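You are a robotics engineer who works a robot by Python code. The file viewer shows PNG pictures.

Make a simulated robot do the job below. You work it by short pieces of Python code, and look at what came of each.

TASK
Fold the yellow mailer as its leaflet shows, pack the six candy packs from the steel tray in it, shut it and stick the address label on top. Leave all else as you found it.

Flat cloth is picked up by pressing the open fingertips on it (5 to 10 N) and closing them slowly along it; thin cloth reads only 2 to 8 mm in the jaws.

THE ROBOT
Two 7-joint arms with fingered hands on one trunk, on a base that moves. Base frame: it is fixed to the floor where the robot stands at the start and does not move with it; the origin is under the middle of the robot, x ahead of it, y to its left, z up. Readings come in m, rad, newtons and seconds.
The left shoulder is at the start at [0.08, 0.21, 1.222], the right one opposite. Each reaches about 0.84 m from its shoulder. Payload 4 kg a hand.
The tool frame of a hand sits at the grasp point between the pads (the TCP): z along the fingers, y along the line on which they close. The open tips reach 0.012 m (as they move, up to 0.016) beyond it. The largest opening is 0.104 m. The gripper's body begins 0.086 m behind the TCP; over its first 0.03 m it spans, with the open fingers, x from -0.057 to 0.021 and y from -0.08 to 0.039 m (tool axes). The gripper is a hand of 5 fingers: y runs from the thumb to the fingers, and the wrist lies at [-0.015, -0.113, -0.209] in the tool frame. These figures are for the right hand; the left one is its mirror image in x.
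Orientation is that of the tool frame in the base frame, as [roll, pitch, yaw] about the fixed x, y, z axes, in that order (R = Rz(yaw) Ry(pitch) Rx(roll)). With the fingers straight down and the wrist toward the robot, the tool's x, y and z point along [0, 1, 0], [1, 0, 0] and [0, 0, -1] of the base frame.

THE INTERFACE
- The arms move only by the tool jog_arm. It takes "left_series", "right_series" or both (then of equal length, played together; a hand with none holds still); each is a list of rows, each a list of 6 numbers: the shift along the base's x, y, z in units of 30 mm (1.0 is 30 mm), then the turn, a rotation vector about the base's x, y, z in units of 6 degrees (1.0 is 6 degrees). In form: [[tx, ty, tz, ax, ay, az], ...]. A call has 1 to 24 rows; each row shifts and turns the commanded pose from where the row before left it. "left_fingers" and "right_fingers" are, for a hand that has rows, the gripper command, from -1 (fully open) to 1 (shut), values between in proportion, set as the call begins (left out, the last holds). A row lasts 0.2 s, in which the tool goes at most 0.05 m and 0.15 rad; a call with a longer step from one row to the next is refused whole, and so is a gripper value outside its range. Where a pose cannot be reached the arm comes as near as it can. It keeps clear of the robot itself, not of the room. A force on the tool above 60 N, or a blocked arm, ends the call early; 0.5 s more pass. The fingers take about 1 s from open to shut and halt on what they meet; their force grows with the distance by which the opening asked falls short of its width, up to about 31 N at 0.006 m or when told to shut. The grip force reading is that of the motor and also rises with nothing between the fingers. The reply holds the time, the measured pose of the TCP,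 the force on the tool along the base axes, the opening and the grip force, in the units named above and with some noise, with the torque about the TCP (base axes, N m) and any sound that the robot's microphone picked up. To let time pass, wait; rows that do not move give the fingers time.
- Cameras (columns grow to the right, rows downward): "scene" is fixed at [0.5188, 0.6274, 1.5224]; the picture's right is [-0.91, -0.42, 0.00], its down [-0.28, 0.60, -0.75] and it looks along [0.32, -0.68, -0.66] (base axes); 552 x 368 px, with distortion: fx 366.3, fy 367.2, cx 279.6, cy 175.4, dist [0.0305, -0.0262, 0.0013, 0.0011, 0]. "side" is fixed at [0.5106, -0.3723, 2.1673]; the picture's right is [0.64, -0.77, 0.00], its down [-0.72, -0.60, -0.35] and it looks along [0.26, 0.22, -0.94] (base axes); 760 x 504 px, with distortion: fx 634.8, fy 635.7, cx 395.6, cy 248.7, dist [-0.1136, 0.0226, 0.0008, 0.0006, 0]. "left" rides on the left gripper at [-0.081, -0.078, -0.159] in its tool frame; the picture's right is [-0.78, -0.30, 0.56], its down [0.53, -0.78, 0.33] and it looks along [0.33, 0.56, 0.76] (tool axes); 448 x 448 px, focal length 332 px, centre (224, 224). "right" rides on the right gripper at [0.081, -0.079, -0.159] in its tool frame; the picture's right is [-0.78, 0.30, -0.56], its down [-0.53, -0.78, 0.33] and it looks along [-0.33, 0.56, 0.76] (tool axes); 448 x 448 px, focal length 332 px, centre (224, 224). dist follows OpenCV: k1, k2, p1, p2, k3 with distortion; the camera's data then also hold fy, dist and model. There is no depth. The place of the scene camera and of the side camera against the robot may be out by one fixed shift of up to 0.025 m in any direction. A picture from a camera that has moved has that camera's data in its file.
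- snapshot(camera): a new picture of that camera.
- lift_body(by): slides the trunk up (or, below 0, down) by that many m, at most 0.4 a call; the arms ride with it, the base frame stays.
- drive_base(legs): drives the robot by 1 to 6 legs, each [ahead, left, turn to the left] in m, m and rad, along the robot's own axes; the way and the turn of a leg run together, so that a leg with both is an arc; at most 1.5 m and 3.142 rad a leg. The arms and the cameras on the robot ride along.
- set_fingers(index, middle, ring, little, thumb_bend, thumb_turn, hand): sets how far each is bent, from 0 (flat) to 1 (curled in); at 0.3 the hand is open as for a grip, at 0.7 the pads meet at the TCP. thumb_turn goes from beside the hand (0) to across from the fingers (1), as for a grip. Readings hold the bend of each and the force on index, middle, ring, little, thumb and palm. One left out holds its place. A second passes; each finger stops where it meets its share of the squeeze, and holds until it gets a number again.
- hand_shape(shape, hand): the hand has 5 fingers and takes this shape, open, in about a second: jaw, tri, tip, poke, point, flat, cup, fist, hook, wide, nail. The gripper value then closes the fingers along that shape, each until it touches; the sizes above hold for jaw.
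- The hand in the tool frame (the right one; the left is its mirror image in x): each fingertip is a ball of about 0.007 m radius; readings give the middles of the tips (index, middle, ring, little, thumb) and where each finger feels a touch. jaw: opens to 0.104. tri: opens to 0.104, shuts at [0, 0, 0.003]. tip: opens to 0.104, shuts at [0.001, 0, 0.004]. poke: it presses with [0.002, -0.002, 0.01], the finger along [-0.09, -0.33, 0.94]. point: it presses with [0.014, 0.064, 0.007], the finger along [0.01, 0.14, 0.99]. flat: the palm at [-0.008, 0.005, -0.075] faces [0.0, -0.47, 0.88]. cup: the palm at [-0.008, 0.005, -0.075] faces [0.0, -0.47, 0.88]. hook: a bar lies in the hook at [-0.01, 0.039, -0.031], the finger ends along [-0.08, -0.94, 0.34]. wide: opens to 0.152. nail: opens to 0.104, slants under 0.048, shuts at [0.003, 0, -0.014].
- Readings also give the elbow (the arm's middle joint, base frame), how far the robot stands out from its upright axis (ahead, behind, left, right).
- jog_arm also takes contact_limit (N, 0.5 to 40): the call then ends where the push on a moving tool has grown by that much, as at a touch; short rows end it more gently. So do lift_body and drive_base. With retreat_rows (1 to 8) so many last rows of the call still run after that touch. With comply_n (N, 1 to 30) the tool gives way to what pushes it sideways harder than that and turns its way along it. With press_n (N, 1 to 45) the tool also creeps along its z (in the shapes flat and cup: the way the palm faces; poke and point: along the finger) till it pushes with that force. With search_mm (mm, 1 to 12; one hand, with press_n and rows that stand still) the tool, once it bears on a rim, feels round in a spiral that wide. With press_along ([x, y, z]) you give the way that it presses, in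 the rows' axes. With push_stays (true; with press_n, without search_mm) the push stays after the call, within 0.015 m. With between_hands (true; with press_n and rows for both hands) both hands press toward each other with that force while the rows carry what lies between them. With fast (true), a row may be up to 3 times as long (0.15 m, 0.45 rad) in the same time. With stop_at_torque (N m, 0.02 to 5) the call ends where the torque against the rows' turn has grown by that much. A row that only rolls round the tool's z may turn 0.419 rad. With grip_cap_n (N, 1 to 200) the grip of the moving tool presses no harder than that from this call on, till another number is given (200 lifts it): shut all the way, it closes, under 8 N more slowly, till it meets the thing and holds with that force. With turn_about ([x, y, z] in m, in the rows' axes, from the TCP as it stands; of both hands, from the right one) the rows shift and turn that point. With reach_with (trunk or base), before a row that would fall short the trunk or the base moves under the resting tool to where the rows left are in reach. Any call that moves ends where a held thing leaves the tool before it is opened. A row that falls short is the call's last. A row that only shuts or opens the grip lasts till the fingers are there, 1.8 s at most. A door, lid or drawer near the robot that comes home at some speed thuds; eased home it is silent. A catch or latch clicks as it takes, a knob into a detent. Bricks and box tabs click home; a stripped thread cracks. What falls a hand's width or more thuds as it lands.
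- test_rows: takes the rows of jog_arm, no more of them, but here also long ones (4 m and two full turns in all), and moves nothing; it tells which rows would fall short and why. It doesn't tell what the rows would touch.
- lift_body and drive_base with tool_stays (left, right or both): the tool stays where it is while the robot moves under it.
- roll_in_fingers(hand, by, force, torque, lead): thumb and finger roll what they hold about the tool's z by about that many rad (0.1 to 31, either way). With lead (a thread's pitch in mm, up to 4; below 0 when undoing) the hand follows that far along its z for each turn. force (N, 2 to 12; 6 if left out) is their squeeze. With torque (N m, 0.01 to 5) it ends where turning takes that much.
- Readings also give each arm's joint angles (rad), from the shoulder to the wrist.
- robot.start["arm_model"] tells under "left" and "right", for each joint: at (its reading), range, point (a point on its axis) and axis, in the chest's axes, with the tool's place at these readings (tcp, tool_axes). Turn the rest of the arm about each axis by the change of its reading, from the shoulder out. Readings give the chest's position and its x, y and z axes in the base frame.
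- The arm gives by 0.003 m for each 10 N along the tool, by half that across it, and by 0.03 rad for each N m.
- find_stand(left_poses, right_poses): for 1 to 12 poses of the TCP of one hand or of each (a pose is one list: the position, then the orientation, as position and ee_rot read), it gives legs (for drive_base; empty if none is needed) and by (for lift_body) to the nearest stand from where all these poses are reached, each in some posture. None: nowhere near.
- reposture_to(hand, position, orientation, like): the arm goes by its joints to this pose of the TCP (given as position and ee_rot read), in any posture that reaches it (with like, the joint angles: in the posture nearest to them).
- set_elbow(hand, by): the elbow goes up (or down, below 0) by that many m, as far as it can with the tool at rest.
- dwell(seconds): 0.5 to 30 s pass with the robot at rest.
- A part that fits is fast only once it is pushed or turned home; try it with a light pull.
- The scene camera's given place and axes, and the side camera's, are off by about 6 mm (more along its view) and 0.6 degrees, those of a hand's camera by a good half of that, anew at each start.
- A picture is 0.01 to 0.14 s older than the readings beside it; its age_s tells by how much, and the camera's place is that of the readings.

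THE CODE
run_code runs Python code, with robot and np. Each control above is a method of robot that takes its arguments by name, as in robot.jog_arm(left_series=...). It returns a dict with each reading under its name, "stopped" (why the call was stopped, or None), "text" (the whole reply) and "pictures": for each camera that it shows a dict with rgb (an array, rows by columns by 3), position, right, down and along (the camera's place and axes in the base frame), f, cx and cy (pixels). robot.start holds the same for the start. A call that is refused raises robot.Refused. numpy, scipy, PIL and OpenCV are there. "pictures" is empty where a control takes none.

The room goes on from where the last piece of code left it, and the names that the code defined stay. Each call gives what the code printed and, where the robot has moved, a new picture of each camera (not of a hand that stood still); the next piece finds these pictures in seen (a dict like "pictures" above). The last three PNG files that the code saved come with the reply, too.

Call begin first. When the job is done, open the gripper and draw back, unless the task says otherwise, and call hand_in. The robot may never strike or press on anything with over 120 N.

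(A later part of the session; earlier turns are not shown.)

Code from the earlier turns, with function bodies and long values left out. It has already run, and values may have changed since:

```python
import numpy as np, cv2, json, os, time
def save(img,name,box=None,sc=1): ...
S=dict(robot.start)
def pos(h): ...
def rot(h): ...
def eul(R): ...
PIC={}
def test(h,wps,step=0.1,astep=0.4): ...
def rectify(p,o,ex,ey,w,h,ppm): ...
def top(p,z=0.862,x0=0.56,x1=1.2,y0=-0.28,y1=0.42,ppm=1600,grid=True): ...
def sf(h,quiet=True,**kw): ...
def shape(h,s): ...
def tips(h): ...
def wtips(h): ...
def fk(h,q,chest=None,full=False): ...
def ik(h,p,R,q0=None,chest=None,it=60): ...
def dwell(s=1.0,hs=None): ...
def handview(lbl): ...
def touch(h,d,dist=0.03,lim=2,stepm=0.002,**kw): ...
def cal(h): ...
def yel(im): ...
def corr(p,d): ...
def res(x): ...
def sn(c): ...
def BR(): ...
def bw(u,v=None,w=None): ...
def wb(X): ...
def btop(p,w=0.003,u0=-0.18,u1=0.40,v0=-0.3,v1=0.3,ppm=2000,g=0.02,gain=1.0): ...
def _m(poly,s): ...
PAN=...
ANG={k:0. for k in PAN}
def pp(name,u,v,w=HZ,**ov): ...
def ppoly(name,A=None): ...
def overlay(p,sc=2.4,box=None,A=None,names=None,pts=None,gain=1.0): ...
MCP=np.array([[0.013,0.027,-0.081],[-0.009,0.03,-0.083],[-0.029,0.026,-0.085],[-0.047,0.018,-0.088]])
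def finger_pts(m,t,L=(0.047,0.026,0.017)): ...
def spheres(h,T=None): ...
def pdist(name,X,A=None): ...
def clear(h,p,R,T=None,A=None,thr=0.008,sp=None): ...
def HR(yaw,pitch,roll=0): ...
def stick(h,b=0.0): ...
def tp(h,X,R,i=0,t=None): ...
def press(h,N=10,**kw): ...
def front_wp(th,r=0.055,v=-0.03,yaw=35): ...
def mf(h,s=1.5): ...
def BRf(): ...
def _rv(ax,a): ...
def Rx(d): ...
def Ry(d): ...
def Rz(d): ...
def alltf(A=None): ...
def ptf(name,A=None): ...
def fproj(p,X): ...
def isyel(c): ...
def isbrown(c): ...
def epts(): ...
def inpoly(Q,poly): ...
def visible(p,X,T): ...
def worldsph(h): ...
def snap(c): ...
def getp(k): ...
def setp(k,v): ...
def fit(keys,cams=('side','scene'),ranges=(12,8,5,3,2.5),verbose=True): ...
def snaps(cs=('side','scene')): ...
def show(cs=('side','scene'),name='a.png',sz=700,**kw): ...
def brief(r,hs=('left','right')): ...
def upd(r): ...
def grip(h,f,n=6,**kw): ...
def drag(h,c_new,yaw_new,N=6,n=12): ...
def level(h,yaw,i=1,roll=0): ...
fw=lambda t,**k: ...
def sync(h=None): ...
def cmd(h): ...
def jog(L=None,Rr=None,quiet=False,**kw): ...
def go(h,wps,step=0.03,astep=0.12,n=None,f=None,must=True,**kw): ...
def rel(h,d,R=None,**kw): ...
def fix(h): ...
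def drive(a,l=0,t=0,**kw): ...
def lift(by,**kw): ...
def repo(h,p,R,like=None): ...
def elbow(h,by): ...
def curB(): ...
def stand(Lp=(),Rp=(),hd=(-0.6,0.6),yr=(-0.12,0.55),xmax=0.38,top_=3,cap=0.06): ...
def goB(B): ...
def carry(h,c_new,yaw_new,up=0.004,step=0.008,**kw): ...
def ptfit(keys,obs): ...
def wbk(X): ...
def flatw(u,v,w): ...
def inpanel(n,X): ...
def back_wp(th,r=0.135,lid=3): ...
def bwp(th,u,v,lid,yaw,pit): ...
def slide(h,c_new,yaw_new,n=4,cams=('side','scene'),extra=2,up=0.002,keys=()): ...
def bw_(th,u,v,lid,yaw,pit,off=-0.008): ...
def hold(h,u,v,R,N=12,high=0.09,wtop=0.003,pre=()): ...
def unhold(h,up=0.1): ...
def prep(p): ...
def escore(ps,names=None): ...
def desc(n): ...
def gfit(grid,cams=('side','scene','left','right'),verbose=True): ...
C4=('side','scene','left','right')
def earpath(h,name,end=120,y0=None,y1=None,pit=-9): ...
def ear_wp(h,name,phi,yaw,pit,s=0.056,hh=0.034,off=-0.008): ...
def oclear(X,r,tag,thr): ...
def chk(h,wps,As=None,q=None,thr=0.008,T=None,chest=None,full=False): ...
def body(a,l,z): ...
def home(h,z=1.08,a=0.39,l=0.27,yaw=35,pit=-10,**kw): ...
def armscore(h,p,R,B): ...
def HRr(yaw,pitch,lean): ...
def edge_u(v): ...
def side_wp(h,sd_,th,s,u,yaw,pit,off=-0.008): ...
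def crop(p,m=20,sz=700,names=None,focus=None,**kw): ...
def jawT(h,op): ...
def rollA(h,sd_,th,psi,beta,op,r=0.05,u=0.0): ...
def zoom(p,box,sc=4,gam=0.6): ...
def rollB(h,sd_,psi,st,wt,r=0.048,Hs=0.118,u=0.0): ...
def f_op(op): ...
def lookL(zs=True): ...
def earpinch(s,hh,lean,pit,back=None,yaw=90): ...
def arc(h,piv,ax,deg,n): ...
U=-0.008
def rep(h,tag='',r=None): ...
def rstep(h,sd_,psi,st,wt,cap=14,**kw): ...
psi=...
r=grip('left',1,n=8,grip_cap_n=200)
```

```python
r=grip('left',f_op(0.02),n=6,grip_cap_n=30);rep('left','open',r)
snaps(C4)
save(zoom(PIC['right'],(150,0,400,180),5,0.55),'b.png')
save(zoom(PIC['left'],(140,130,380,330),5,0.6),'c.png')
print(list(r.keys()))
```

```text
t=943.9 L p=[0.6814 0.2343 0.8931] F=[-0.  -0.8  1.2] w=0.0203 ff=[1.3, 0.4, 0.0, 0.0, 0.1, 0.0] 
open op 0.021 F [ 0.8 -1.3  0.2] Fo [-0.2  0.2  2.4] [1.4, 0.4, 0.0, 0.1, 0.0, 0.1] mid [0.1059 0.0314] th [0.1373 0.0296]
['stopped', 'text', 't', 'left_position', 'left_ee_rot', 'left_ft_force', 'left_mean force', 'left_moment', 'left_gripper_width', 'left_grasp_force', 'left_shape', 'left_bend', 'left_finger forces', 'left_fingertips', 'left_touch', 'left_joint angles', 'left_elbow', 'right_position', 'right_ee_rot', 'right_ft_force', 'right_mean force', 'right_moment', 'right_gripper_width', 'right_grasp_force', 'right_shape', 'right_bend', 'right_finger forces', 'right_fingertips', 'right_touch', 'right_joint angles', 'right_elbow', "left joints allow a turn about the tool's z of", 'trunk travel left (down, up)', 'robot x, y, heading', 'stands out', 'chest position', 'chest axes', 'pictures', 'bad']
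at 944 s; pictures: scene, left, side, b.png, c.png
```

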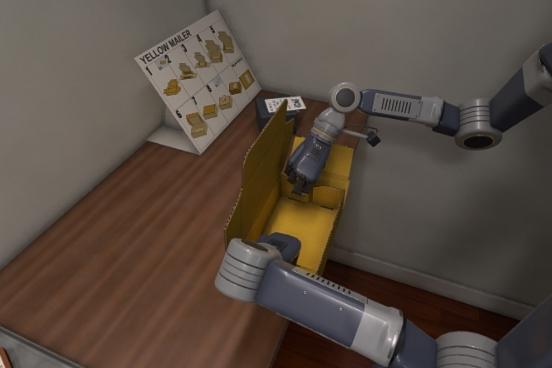

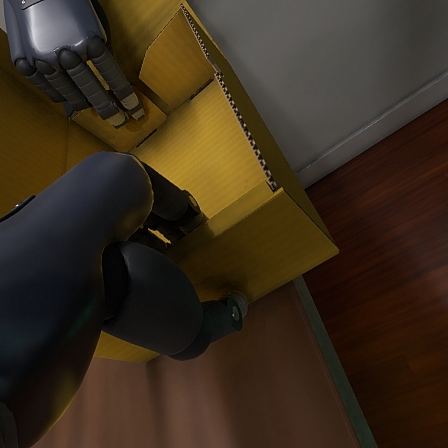

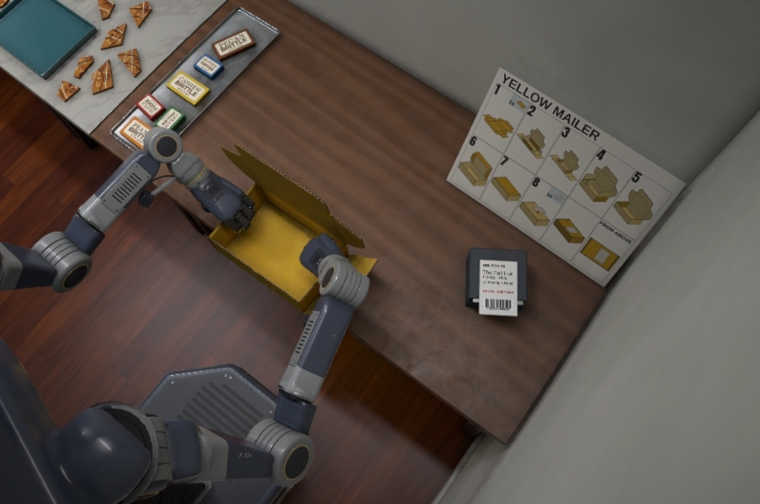

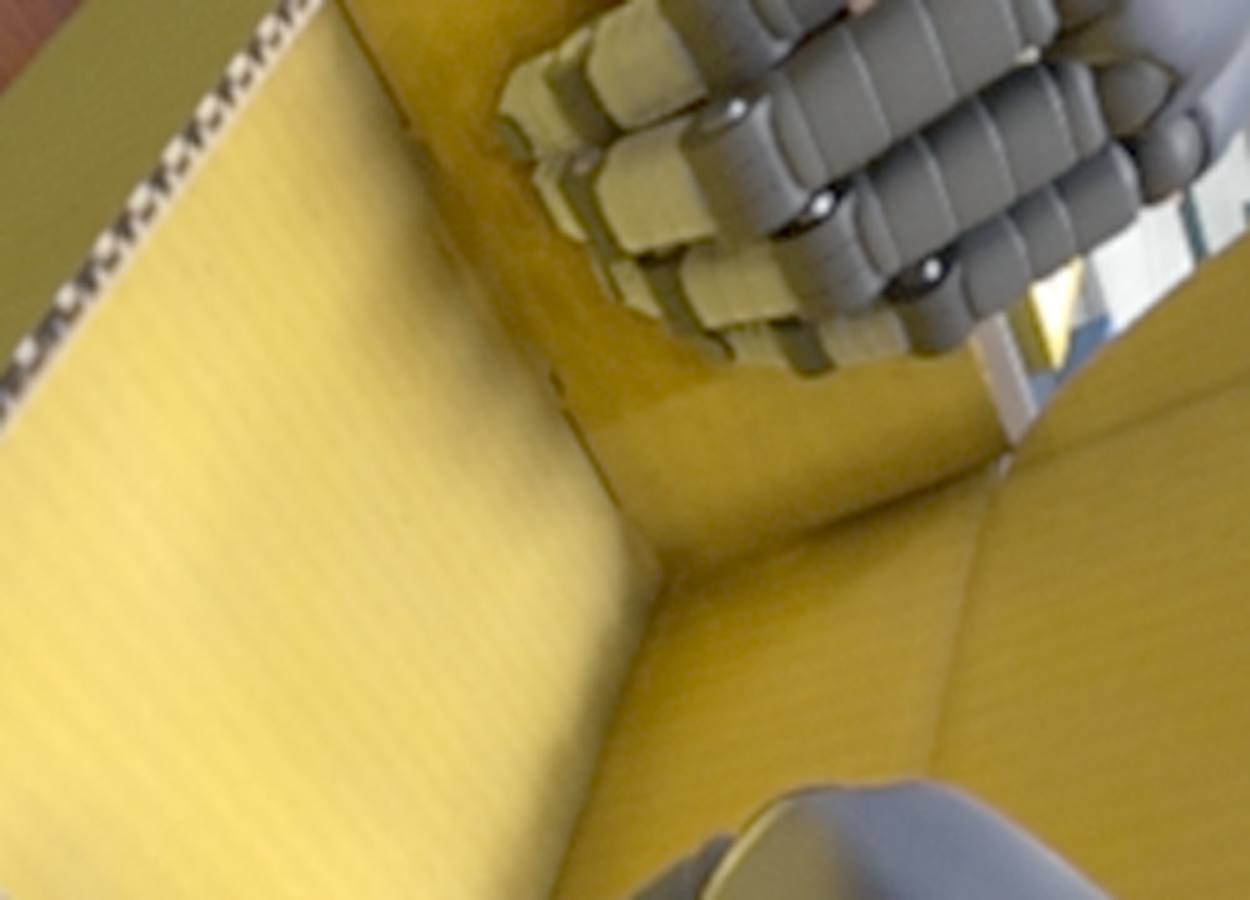

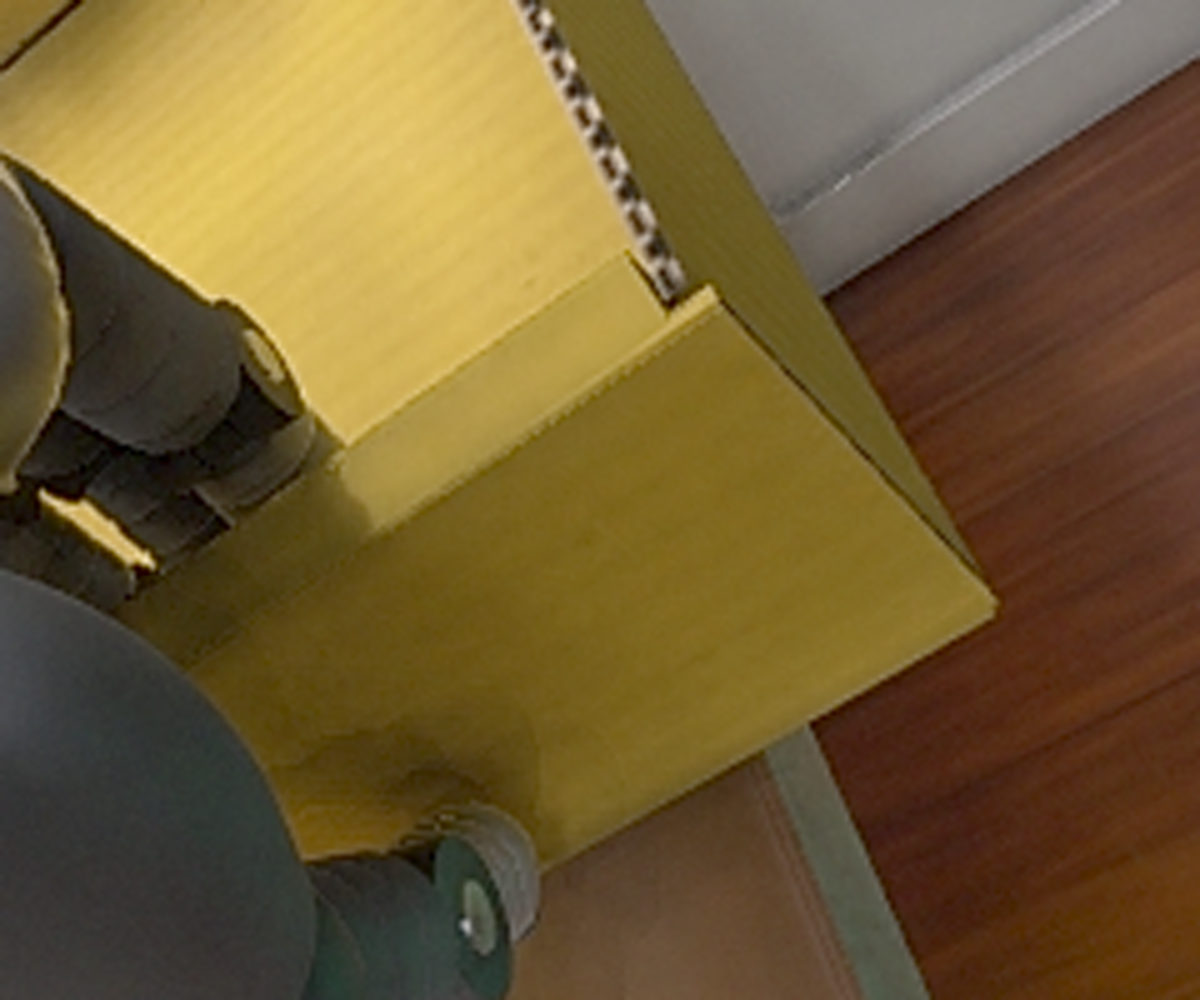

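```python
SOUNDS=[]
_upd0=upd
def upd(r):
    for l in r['text'].split('\n'):
        if any(k in l.lower() for k in('click','sound','heard','thud','crack','micro','snap')): SOUNDS.append((r.get('t'),l));print('  ♪',r.get('t'),l)
    return _upd0(r)
sync('left')
p,R=cmd('left');print(np.round(wb(p),4))
w=(bw(U,0.1195,0.029),HR(-90,-2))
go('left',w,step=0.002,astep=0.02,quiet=True);rep('left')
r=grip('left',1,n=8,grip_cap_n=200,quiet=True);rep('left','sq',r)
for k in range(6):
    r=rel('left',(0,0,-0.002),step=0.001,quiet=True)
    if rep('left',k)>28 or SOUNDS: break
snaps(C4)
save(zoom(PIC['right'],(150,0,400,180),5,0.55),'b.png')
save(zoom(PIC['left'],(140,130,380,330),5,0.6),'c.png')
```

```text
[-0.0185  0.1224  0.0331]
 op 0.019 F [-0.7  1.2  0.7] Fo [-0.6 -0.5  2.2] [0.9, 0.4, 0.6, 0.0, 4.9, 0.0] mid [0.1068 0.0256] th [0.1327 0.0267]
sq op 0.012 F [-1.4  2.  -0. ] Fo [ 1.4 -2.7  1.6] [10.9, 6.2, 3.3, 2.1, 24.6, 0.0] mid [0.11   0.0249] th [0.1285 0.0253]
0 op 0.012 F [-2.3  1.9  1.9] Fo [ 2.  -2.3  1.5] [11.2, 6.2, 3.4, 2.1, 25.2, 0.1] mid [0.1101 0.0244] th [0.1286 0.0248]
1 op 0.012 F [-2.3  3.1  4.9] Fo [ 2.1 -2.6  1.5] [11.8, 6.5, 3.6, 2.4, 26.5, 0.1] mid [0.1108 0.0253] th [0.1292 0.0249]
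2 op 0.012 F [-2.4  3.   7.8] Fo [ 2.9 -2.3  2.4] [11.1, 6.5, 3.6, 2.3, 27.1, 0.0] mid [0.1113 0.0258] th [0.1291 0.0247]
3 op 0.011 F [-2.9  5.9 11.7] Fo [ 2.8 -3.   1.7] [11.5, 6.4, 3.6, 2.0, 28.8, 0.1] mid [0.1111 0.0257] th [0.129  0.0245]
4 op 0.011 F [-3.3  4.7 15.9] Fo [ 2.4 -2.7  1.1] [11.9, 6.9, 3.9, 2.1, 29.3, 0.0] mid [0.1103 0.0246] th [0.1282 0.0234]
5 op 0.011 F [-5.2  5.3 19.5] Fo [ 3.  -2.5  1.1] [13.1, 7.6, 3.4, 1.3, 30.6, 0.1] mid [0.1105 0.0243] th [0.1283 0.0231]
at 956 s; pictures: scene, left, side, b.png, c.png
```

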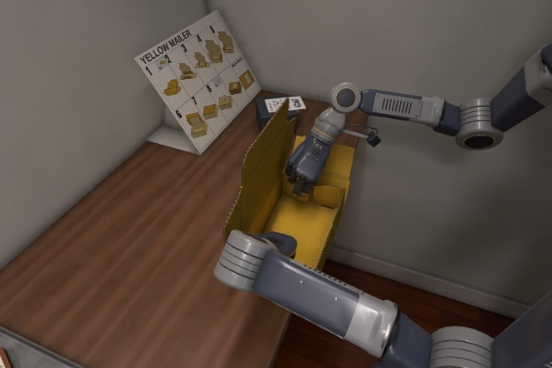

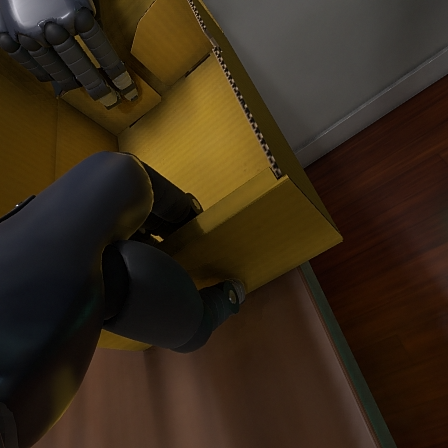

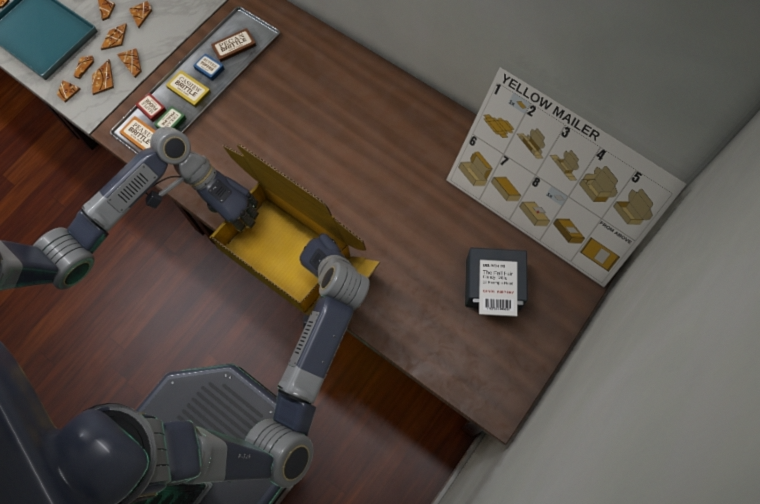

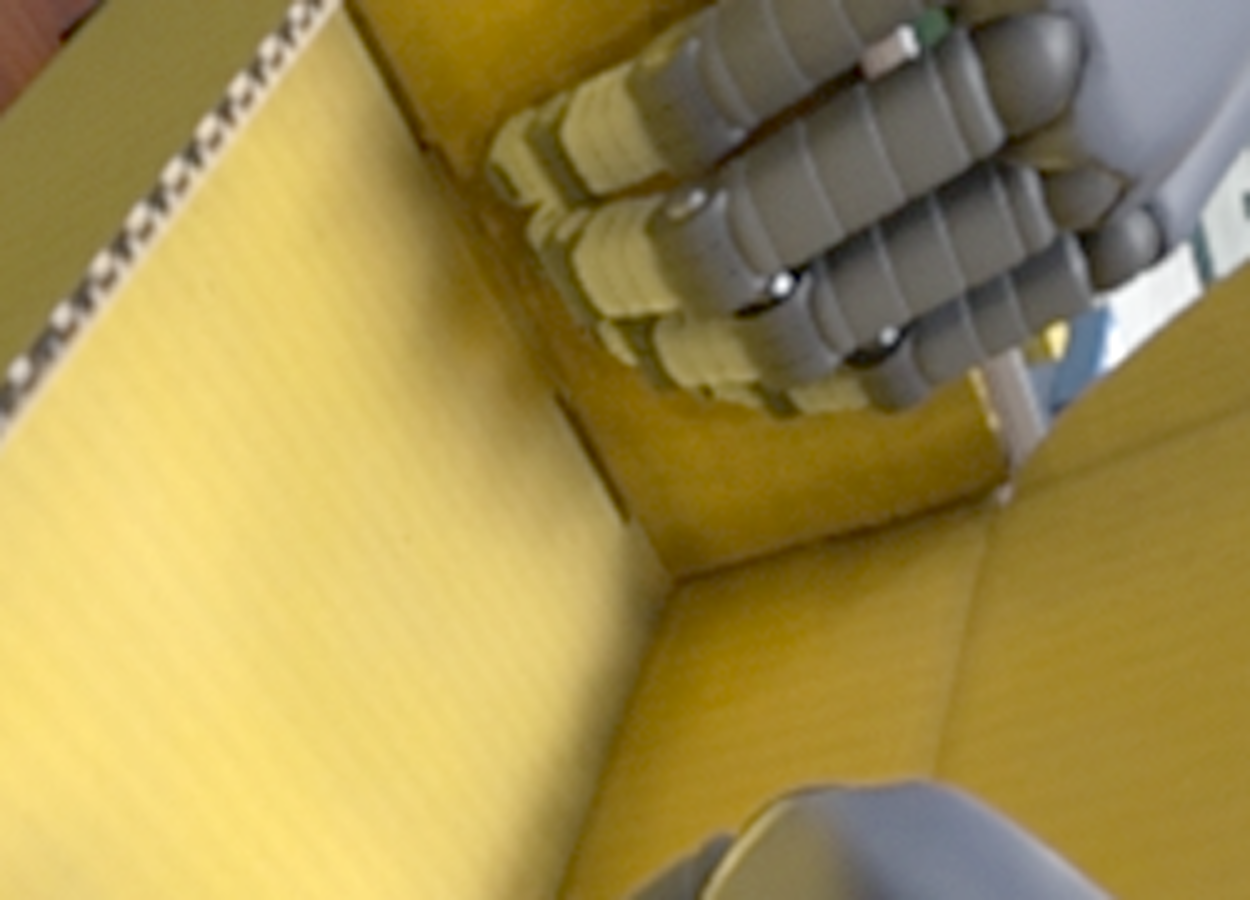

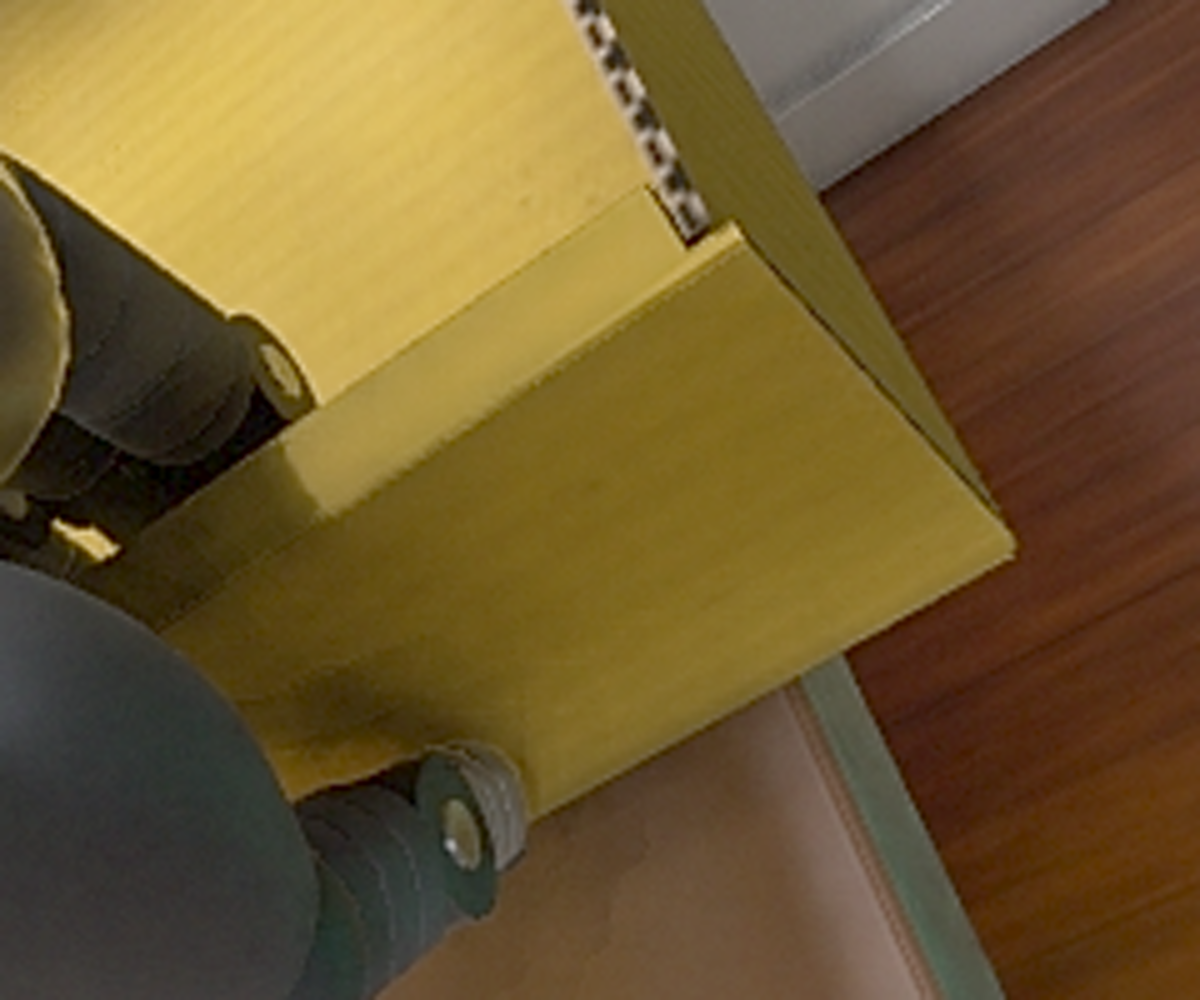

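```python
rel('left',(0,0,0.006),step=0.001,quiet=True);rep('left')
snaps(C4)
print(np.round(wb(PIC['left']['position']),4),np.round(wb(PIC['right']['position']),4))
fit(['x','y','yaw','front','sideL'],cams=('left',),ranges=(4,3,2))
def boxlines(n,**ov):
    P=PAN[n][3];out=[]
    for w in (0,0.003):
        Q=[pp(n,a,b,w,**ov) for a,b in P];out+=[(Q[i],Q[(i+1)%len(Q)]) for i in range(len(Q))]
    out+=[(pp(n,a,b,0,**ov),pp(n,a,b,0.003,**ov)) for a,b in P];return out
def drawl(p,box,sc,lines,gam=0.6):
    im=np.ascontiguousarray(zoom(p,box,sc,gam))
    for ls,col in lines:
        for a,b in ls:
            X=np.linspace(a,b,12);X=X[(X-p['position'])@p['along']>0.02]
            if len(X)<2: continue
            uv=(fproj(p,X)+0.5-box[:2])*sc-0.5
            cv2.polylines(im,[np.round(uv*16).astype(np.int32)],False,col,1,cv2.LINE_AA,4)
    return im
bx=(240,140,320,220)
ims=[zoom(PIC['left'],bx,8,0.6)]+[drawl(PIC['left'],bx,8,[(boxlines('front'),(255,0,0)),(boxlines('sideL'),(0,0,255)),(boxlines('spL',spL=s),(0,160,0))]) for s in (60,90)]
save(np.hstack(ims),'b.png')
```

```text
op 0.011 F [-3.5  3.1  7.8] Fo [ 1.8 -3.   2.2] [12.6, 7.4, 3.3, 1.5, 27.4, 0.1] mid [0.1101 0.0244] th [0.1293 0.0246]
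[-0.091   0.207   0.1792] [-0.1049 -0.1828  0.1699]
fit {'x': '710.3±0.2', 'y': '115.3±0.3', 'yaw': '4.1±0.1', 'front': '90.7±0.3', 'sideL': '90.3±0.6'} n [140] med 0.52
at 958 s; pictures: scene, side, b.png
```

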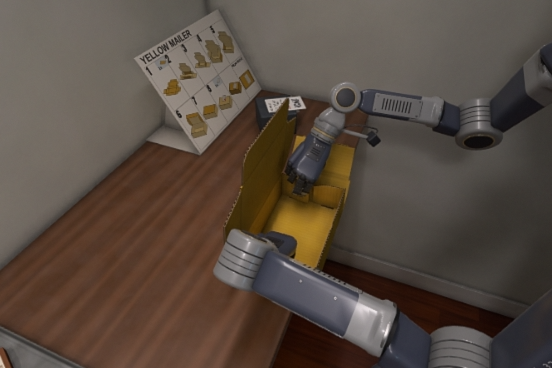

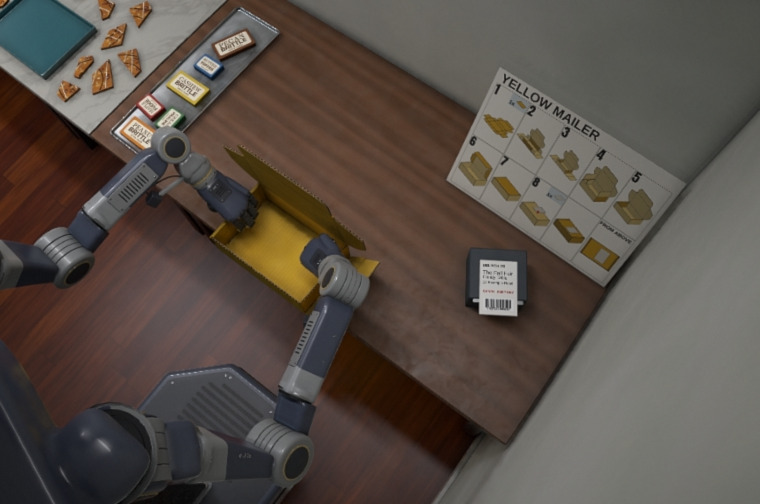

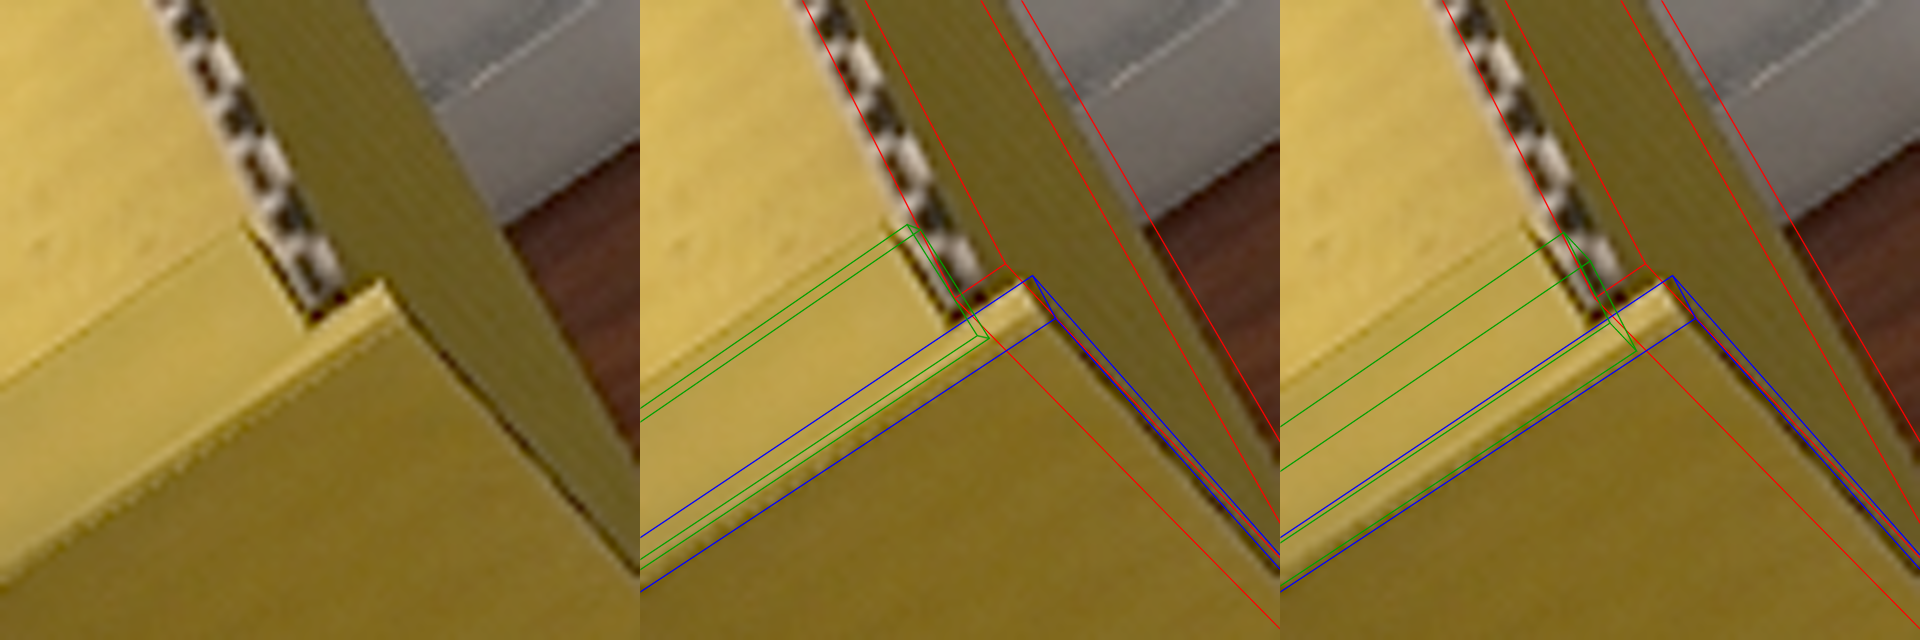

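```python
rel('left',(0,0,0.005),step=0.001,quiet=True);rep('left')
r=grip('left',f_op(0.018),n=5,grip_cap_n=14,quiet=True)
snaps(C4);fit(['x','y','yaw','front','back','lid'],cams=C4,ranges=(6,4,3,2))
for psi,st,wt in [(160,.135,.032),(145,.137,.038),(130,.14,.043),(115,.144,.048),(100,.148,.052)]:
    if not rstep('left','L',psi,st,wt,u=U): break
rel('left',(0,0,0.06),step=0.01,quiet=True)
shape('left','tri');grip('left',f_op(0.06),n=5,quiet=True);dwell(2)
print(tips('left').round(4).tolist())
snaps(C4);ANG.update(sideL=88,spL=35,inL=90);gfit({'inL':np.arange(60,120,4)},cams=('right','side','left'))
fit(['x','y','yaw','front','back','lid','sideL','inL','spL'],cams=C4,ranges=(6,4,3,2))
show(C4,sz=500)
save(zoom(PIC['right'],(150,0,448,180),4,0.55),'b.png')
for i in (2,3): 
    T=tips('left').copy();T[:,0]*=-1;print(np.round(finger_pts(MCP[i],T[i]),4).tolist())
```

```text
op 0.011 F [-2.6  2.   0.1] Fo [ 1.4 -2.7  2. ] [11.7, 7.0, 3.2, 1.4, 25.3, 0.1] mid [0.1096 0.0232] th [0.1283 0.0243]
fit {'x': '713.6±0.1', 'y': '115.6±0.2', 'yaw': '4.0±0.0', 'front': '90.9±0.2', 'back': '90.9±0.2', 'lid': '4.3±0.3'} n [307, 243, 132, 183] med 0.68
160 (0.026) op 0.028 F [ 0.8 -1.1  0.2] Fo [-0.5 -0.2  1.7] [0.7, 0.1, 0.0, 0.0, 0.0, 0.0] mid [0.0949 0.032 ] th [0.138  0.0316]
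145 (0.039) op 0.040 F [-0.1 -0.7 -0.1] Fo [-0.2 -0.5  1.7] [0.2, 0.1, 0.0, 0.1, 0.1, 0.0] mid [0.084  0.0397] th [0.1384 0.0378]
130 (0.050) op 0.048 F [ 0.1 -0.2 -0.1] Fo [-0.2 -0.1  1.5] [0.0, 0.1, 0.0, 0.1, 0.0, 0.1] mid [0.0772 0.0507] th [0.1407 0.045 ]
115 (0.060) op 0.057 F [-0.3  0.4 -0.4] Fo [-0.6 -0.3  1.4] [0.0, 0.1, 0.1, 0.1, 0.0, 0.0] mid [0.0726 0.062 ] th [0.1459 0.0481]
100 (0.067) op 0.065 F [-0.6 -0.3 -0.4] Fo [ 0.2 -1.   1.7] [0.0, 0.0, 0.1, 0.0, 0.1, 0.0] mid [0.0711 0.0743] th [0.1503 0.052 ]
[[-0.0086, 0.0365, 0.0036], [0.0089, 0.0373, 0.0045], [0.0254, -0.0071, -0.0544], [0.0361, -0.0075, -0.061], [-0.0004, -0.0378, 0.0036]]
gfit ['inL'] [(36, [100.0]), (25, [104.0]), (25, [108.0]), (22, [96.0])]
fit {'x': '711.4±0.1', 'y': '119.6±0.2', 'yaw': '5.4±0.0', 'front': '90.1±0.1', 'back': '90.8±0.2', 'lid': '4.2±0.2', 'sideL': '84.7±0.3', 'inL': '71.0±3.2', 'spL': '62.1±3.2'} n [319, 207, 242, 195] med 0.69
[[-0.029, 0.026, -0.085], [-0.0264, 0.0259, -0.0381], [-0.025, -0.0001, -0.039], [-0.0254, -0.0071, -0.0544]]
[[-0.047, 0.018, -0.088], [-0.0381, 0.0226, -0.0421], [-0.0336, -0.0028, -0.0449], [-0.0361, -0.0075, -0.061]]
at 979 s; pictures: scene, left, side, a.png, b.png
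```

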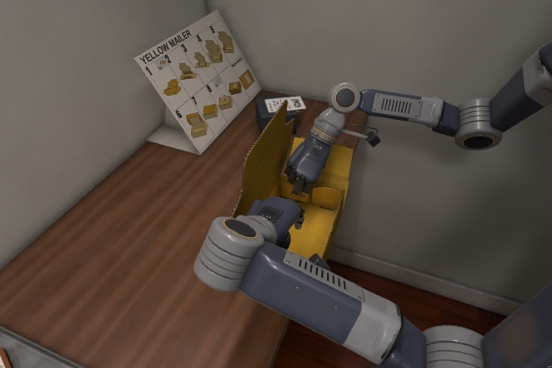

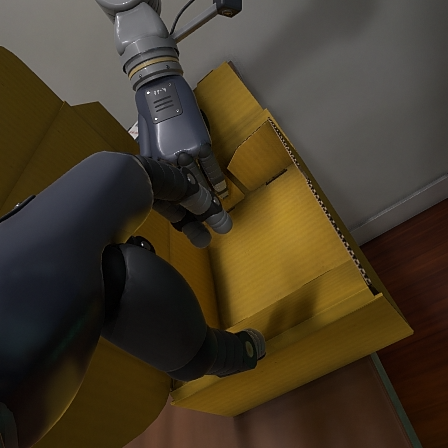

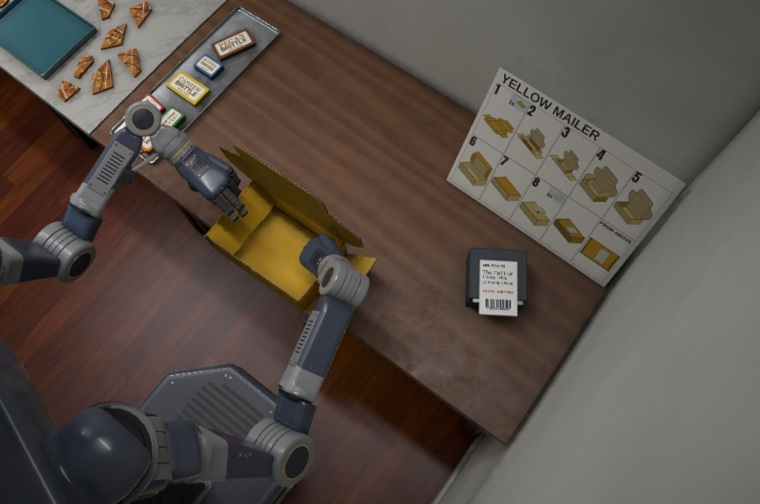

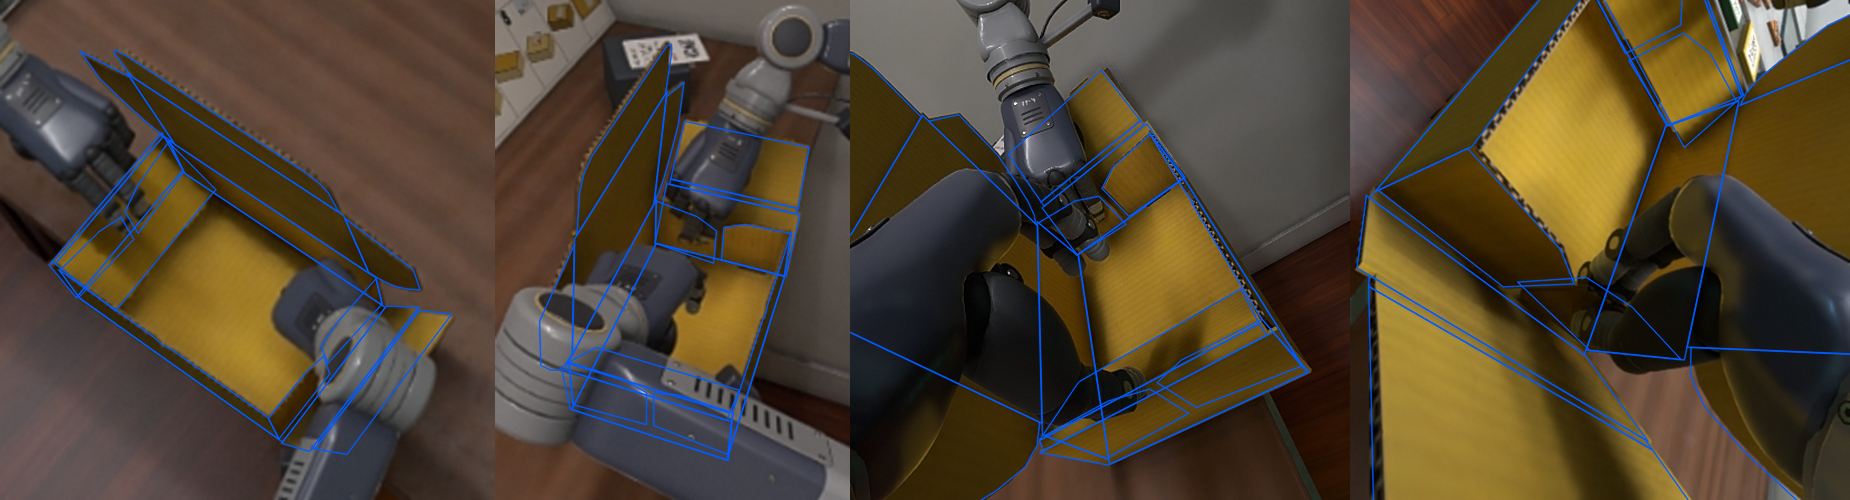

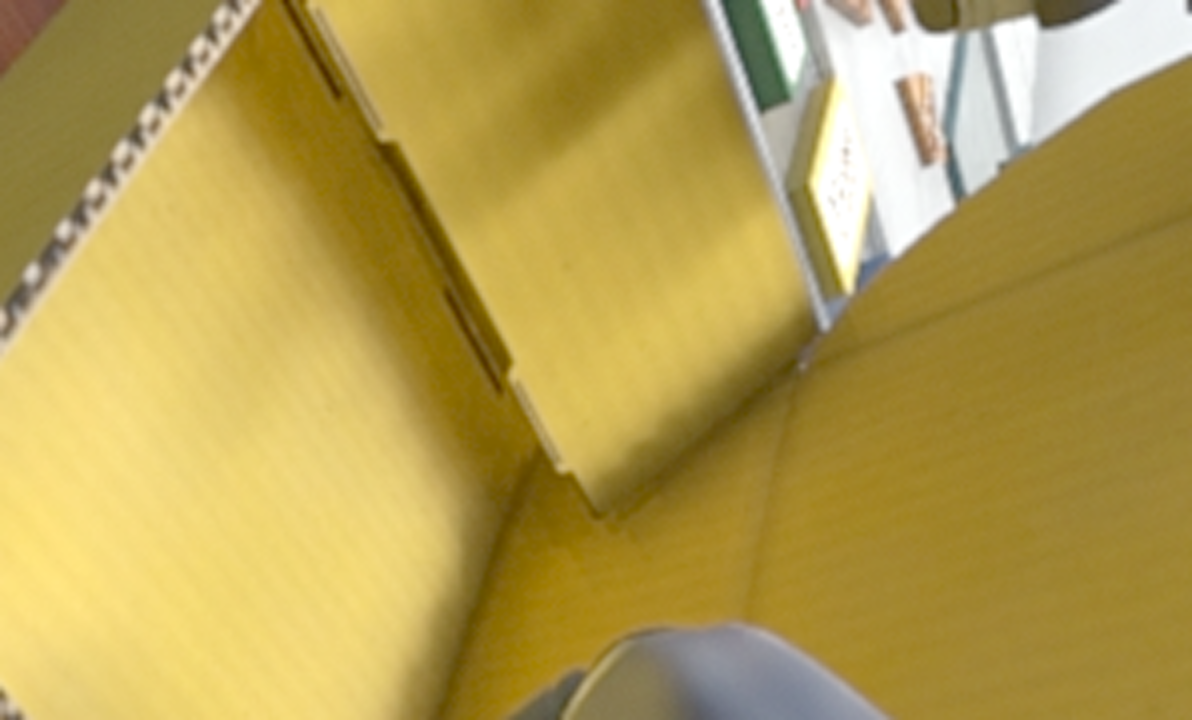

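```python
fit(['x','y','yaw','front','sideL'],cams=('left',),ranges=(4,3,2))
bx=(325,250,425,350)
tot=ANG['spL']+ANG['inL']
ims=[zoom(PIC['left'],bx,6,0.6)]+[drawl(PIC['left'],bx,6,[(boxlines('front'),(255,0,0)),(boxlines('sideL'),(0,0,255)),(boxlines('spL',spL=s),(0,160,0)),(boxlines('inL',spL=s,inL=tot-s),(0,0,0))]) for s in (35,65)]
save(np.hstack(ims),'b.png')
save(zoom(PIC['left'],(150,230,430,440),5,0.6),'c.png')
```

```text
fit {'x': '709.7±0.2', 'y': '120.0±0.2', 'yaw': '5.6±0.1', 'front': '90.2±0.3', 'sideL': '85.2±0.4'} n [242] med 0.53
at 979 s; pictures: b.png, c.png
```

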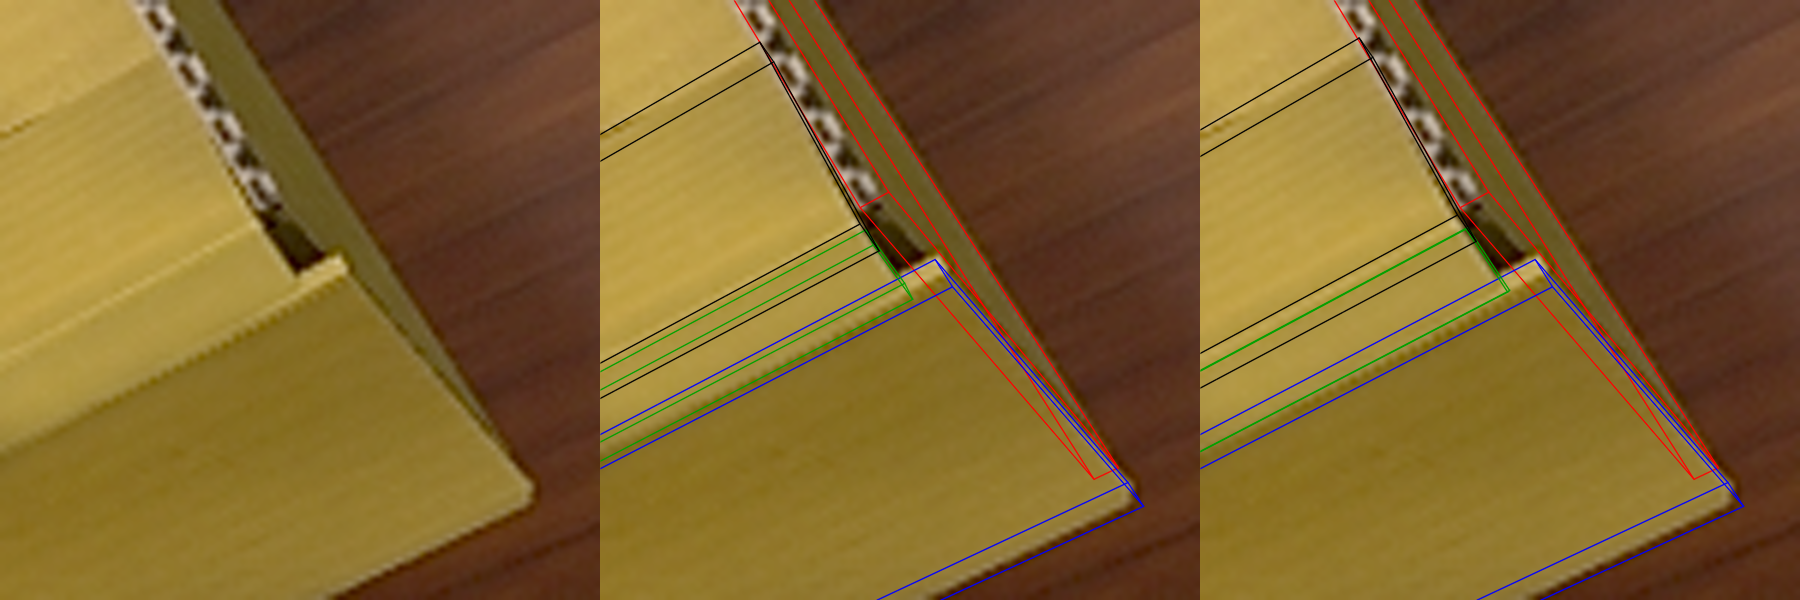

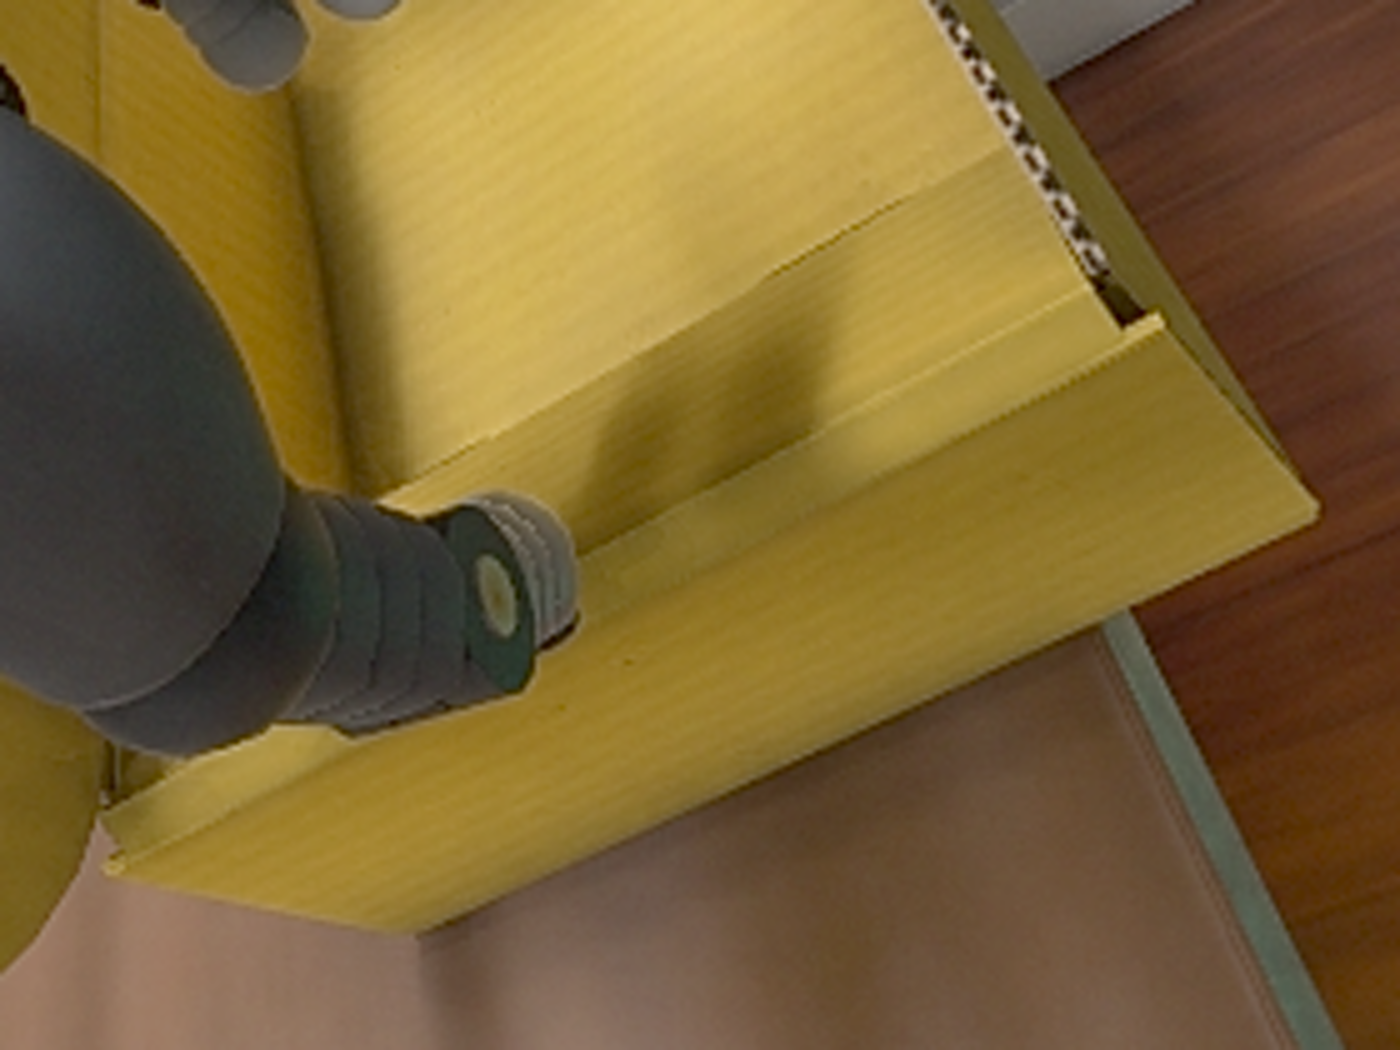

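```python
fit(['x','y','yaw','front','back','lid','sideL'],cams=C4,ranges=(3,2))
UU=-0.012
go('left',[(bw(UU,0.112,0.105),HR(-90,-4))],f=f_op(0.05),quiet=True);fix('left')
for v_,w_,o in [(0.111,0.075,0.05),(0.111,0.062,0.048),(0.112,0.057,0.038),(0.115,0.056,0.027),(0.118,0.055,0.017),(0.1195,0.055,0.009)]:
    r=go('left',(bw(UU,v_,w_),HR(-90,-2)),step=0.002,astep=0.02,f=f_op(o),grip_cap_n=6,quiet=True)
    if rep('left',o)>8: break
snaps(C4)
save(zoom(PIC['right'],(150,0,448,180),4,0.55),'b.png')
```

```text
fit {'x': '710.7±0.1', 'y': '119.7±0.2', 'yaw': '5.6±0.0', 'front': '90.5±0.1', 'back': '90.6±0.2', 'lid': '4.3±0.3', 'sideL': '84.9±0.2'} n [323, 207, 239, 198] med 0.7
0.05 op 0.049 F [-0.2  0.1  0.1] Fo [-0.5 -0.2  2.2] [0.0, 0.0, 0.1, 0.0, 0.1, 0.0] mid [0.0796 0.0726] th [0.1452 0.0718]
0.048 op 0.048 F [ 0.2 -0.3  0.2] Fo [-0.   0.7  1.2] [0.0, 0.1, 0.0, 0.0, 0.0, 0.1] mid [0.0799 0.0579] th [0.1434 0.0571]
0.038 op 0.037 F [-0.1 -0.1  0.5] Fo [-0.4  0.5  1.2] [0.1, 0.3, 0.0, 0.0, 0.0, 0.2] mid [0.0868 0.0533] th [0.1387 0.053 ]
0.027 op 0.027 F [ 0.1  0.2 -0.4] Fo [-0.1  0.7  1.1] [0.5, 0.8, 0.0, 0.0, 1.8, 0.0] mid [0.0975 0.0519] th [0.1328 0.0515]
0.017 op 0.020 F [ 0.2 -0.8  0.1] Fo [0.1 0.4 0.8] [0.8, 1.3, 0.0, 0.0, 2.1, 0.0] mid [0.1012 0.0516] th [0.1303 0.0522]
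0.009 op 0.017 F [ 0.1 -0.7  0.2] Fo [0.3 0.4 1.2] [1.1, 1.6, 0.0, 0.0, 2.2, 0.1] mid [0.1061 0.0515] th [0.1326 0.0516]
at 993 s; pictures: scene, left, side, b.png
```

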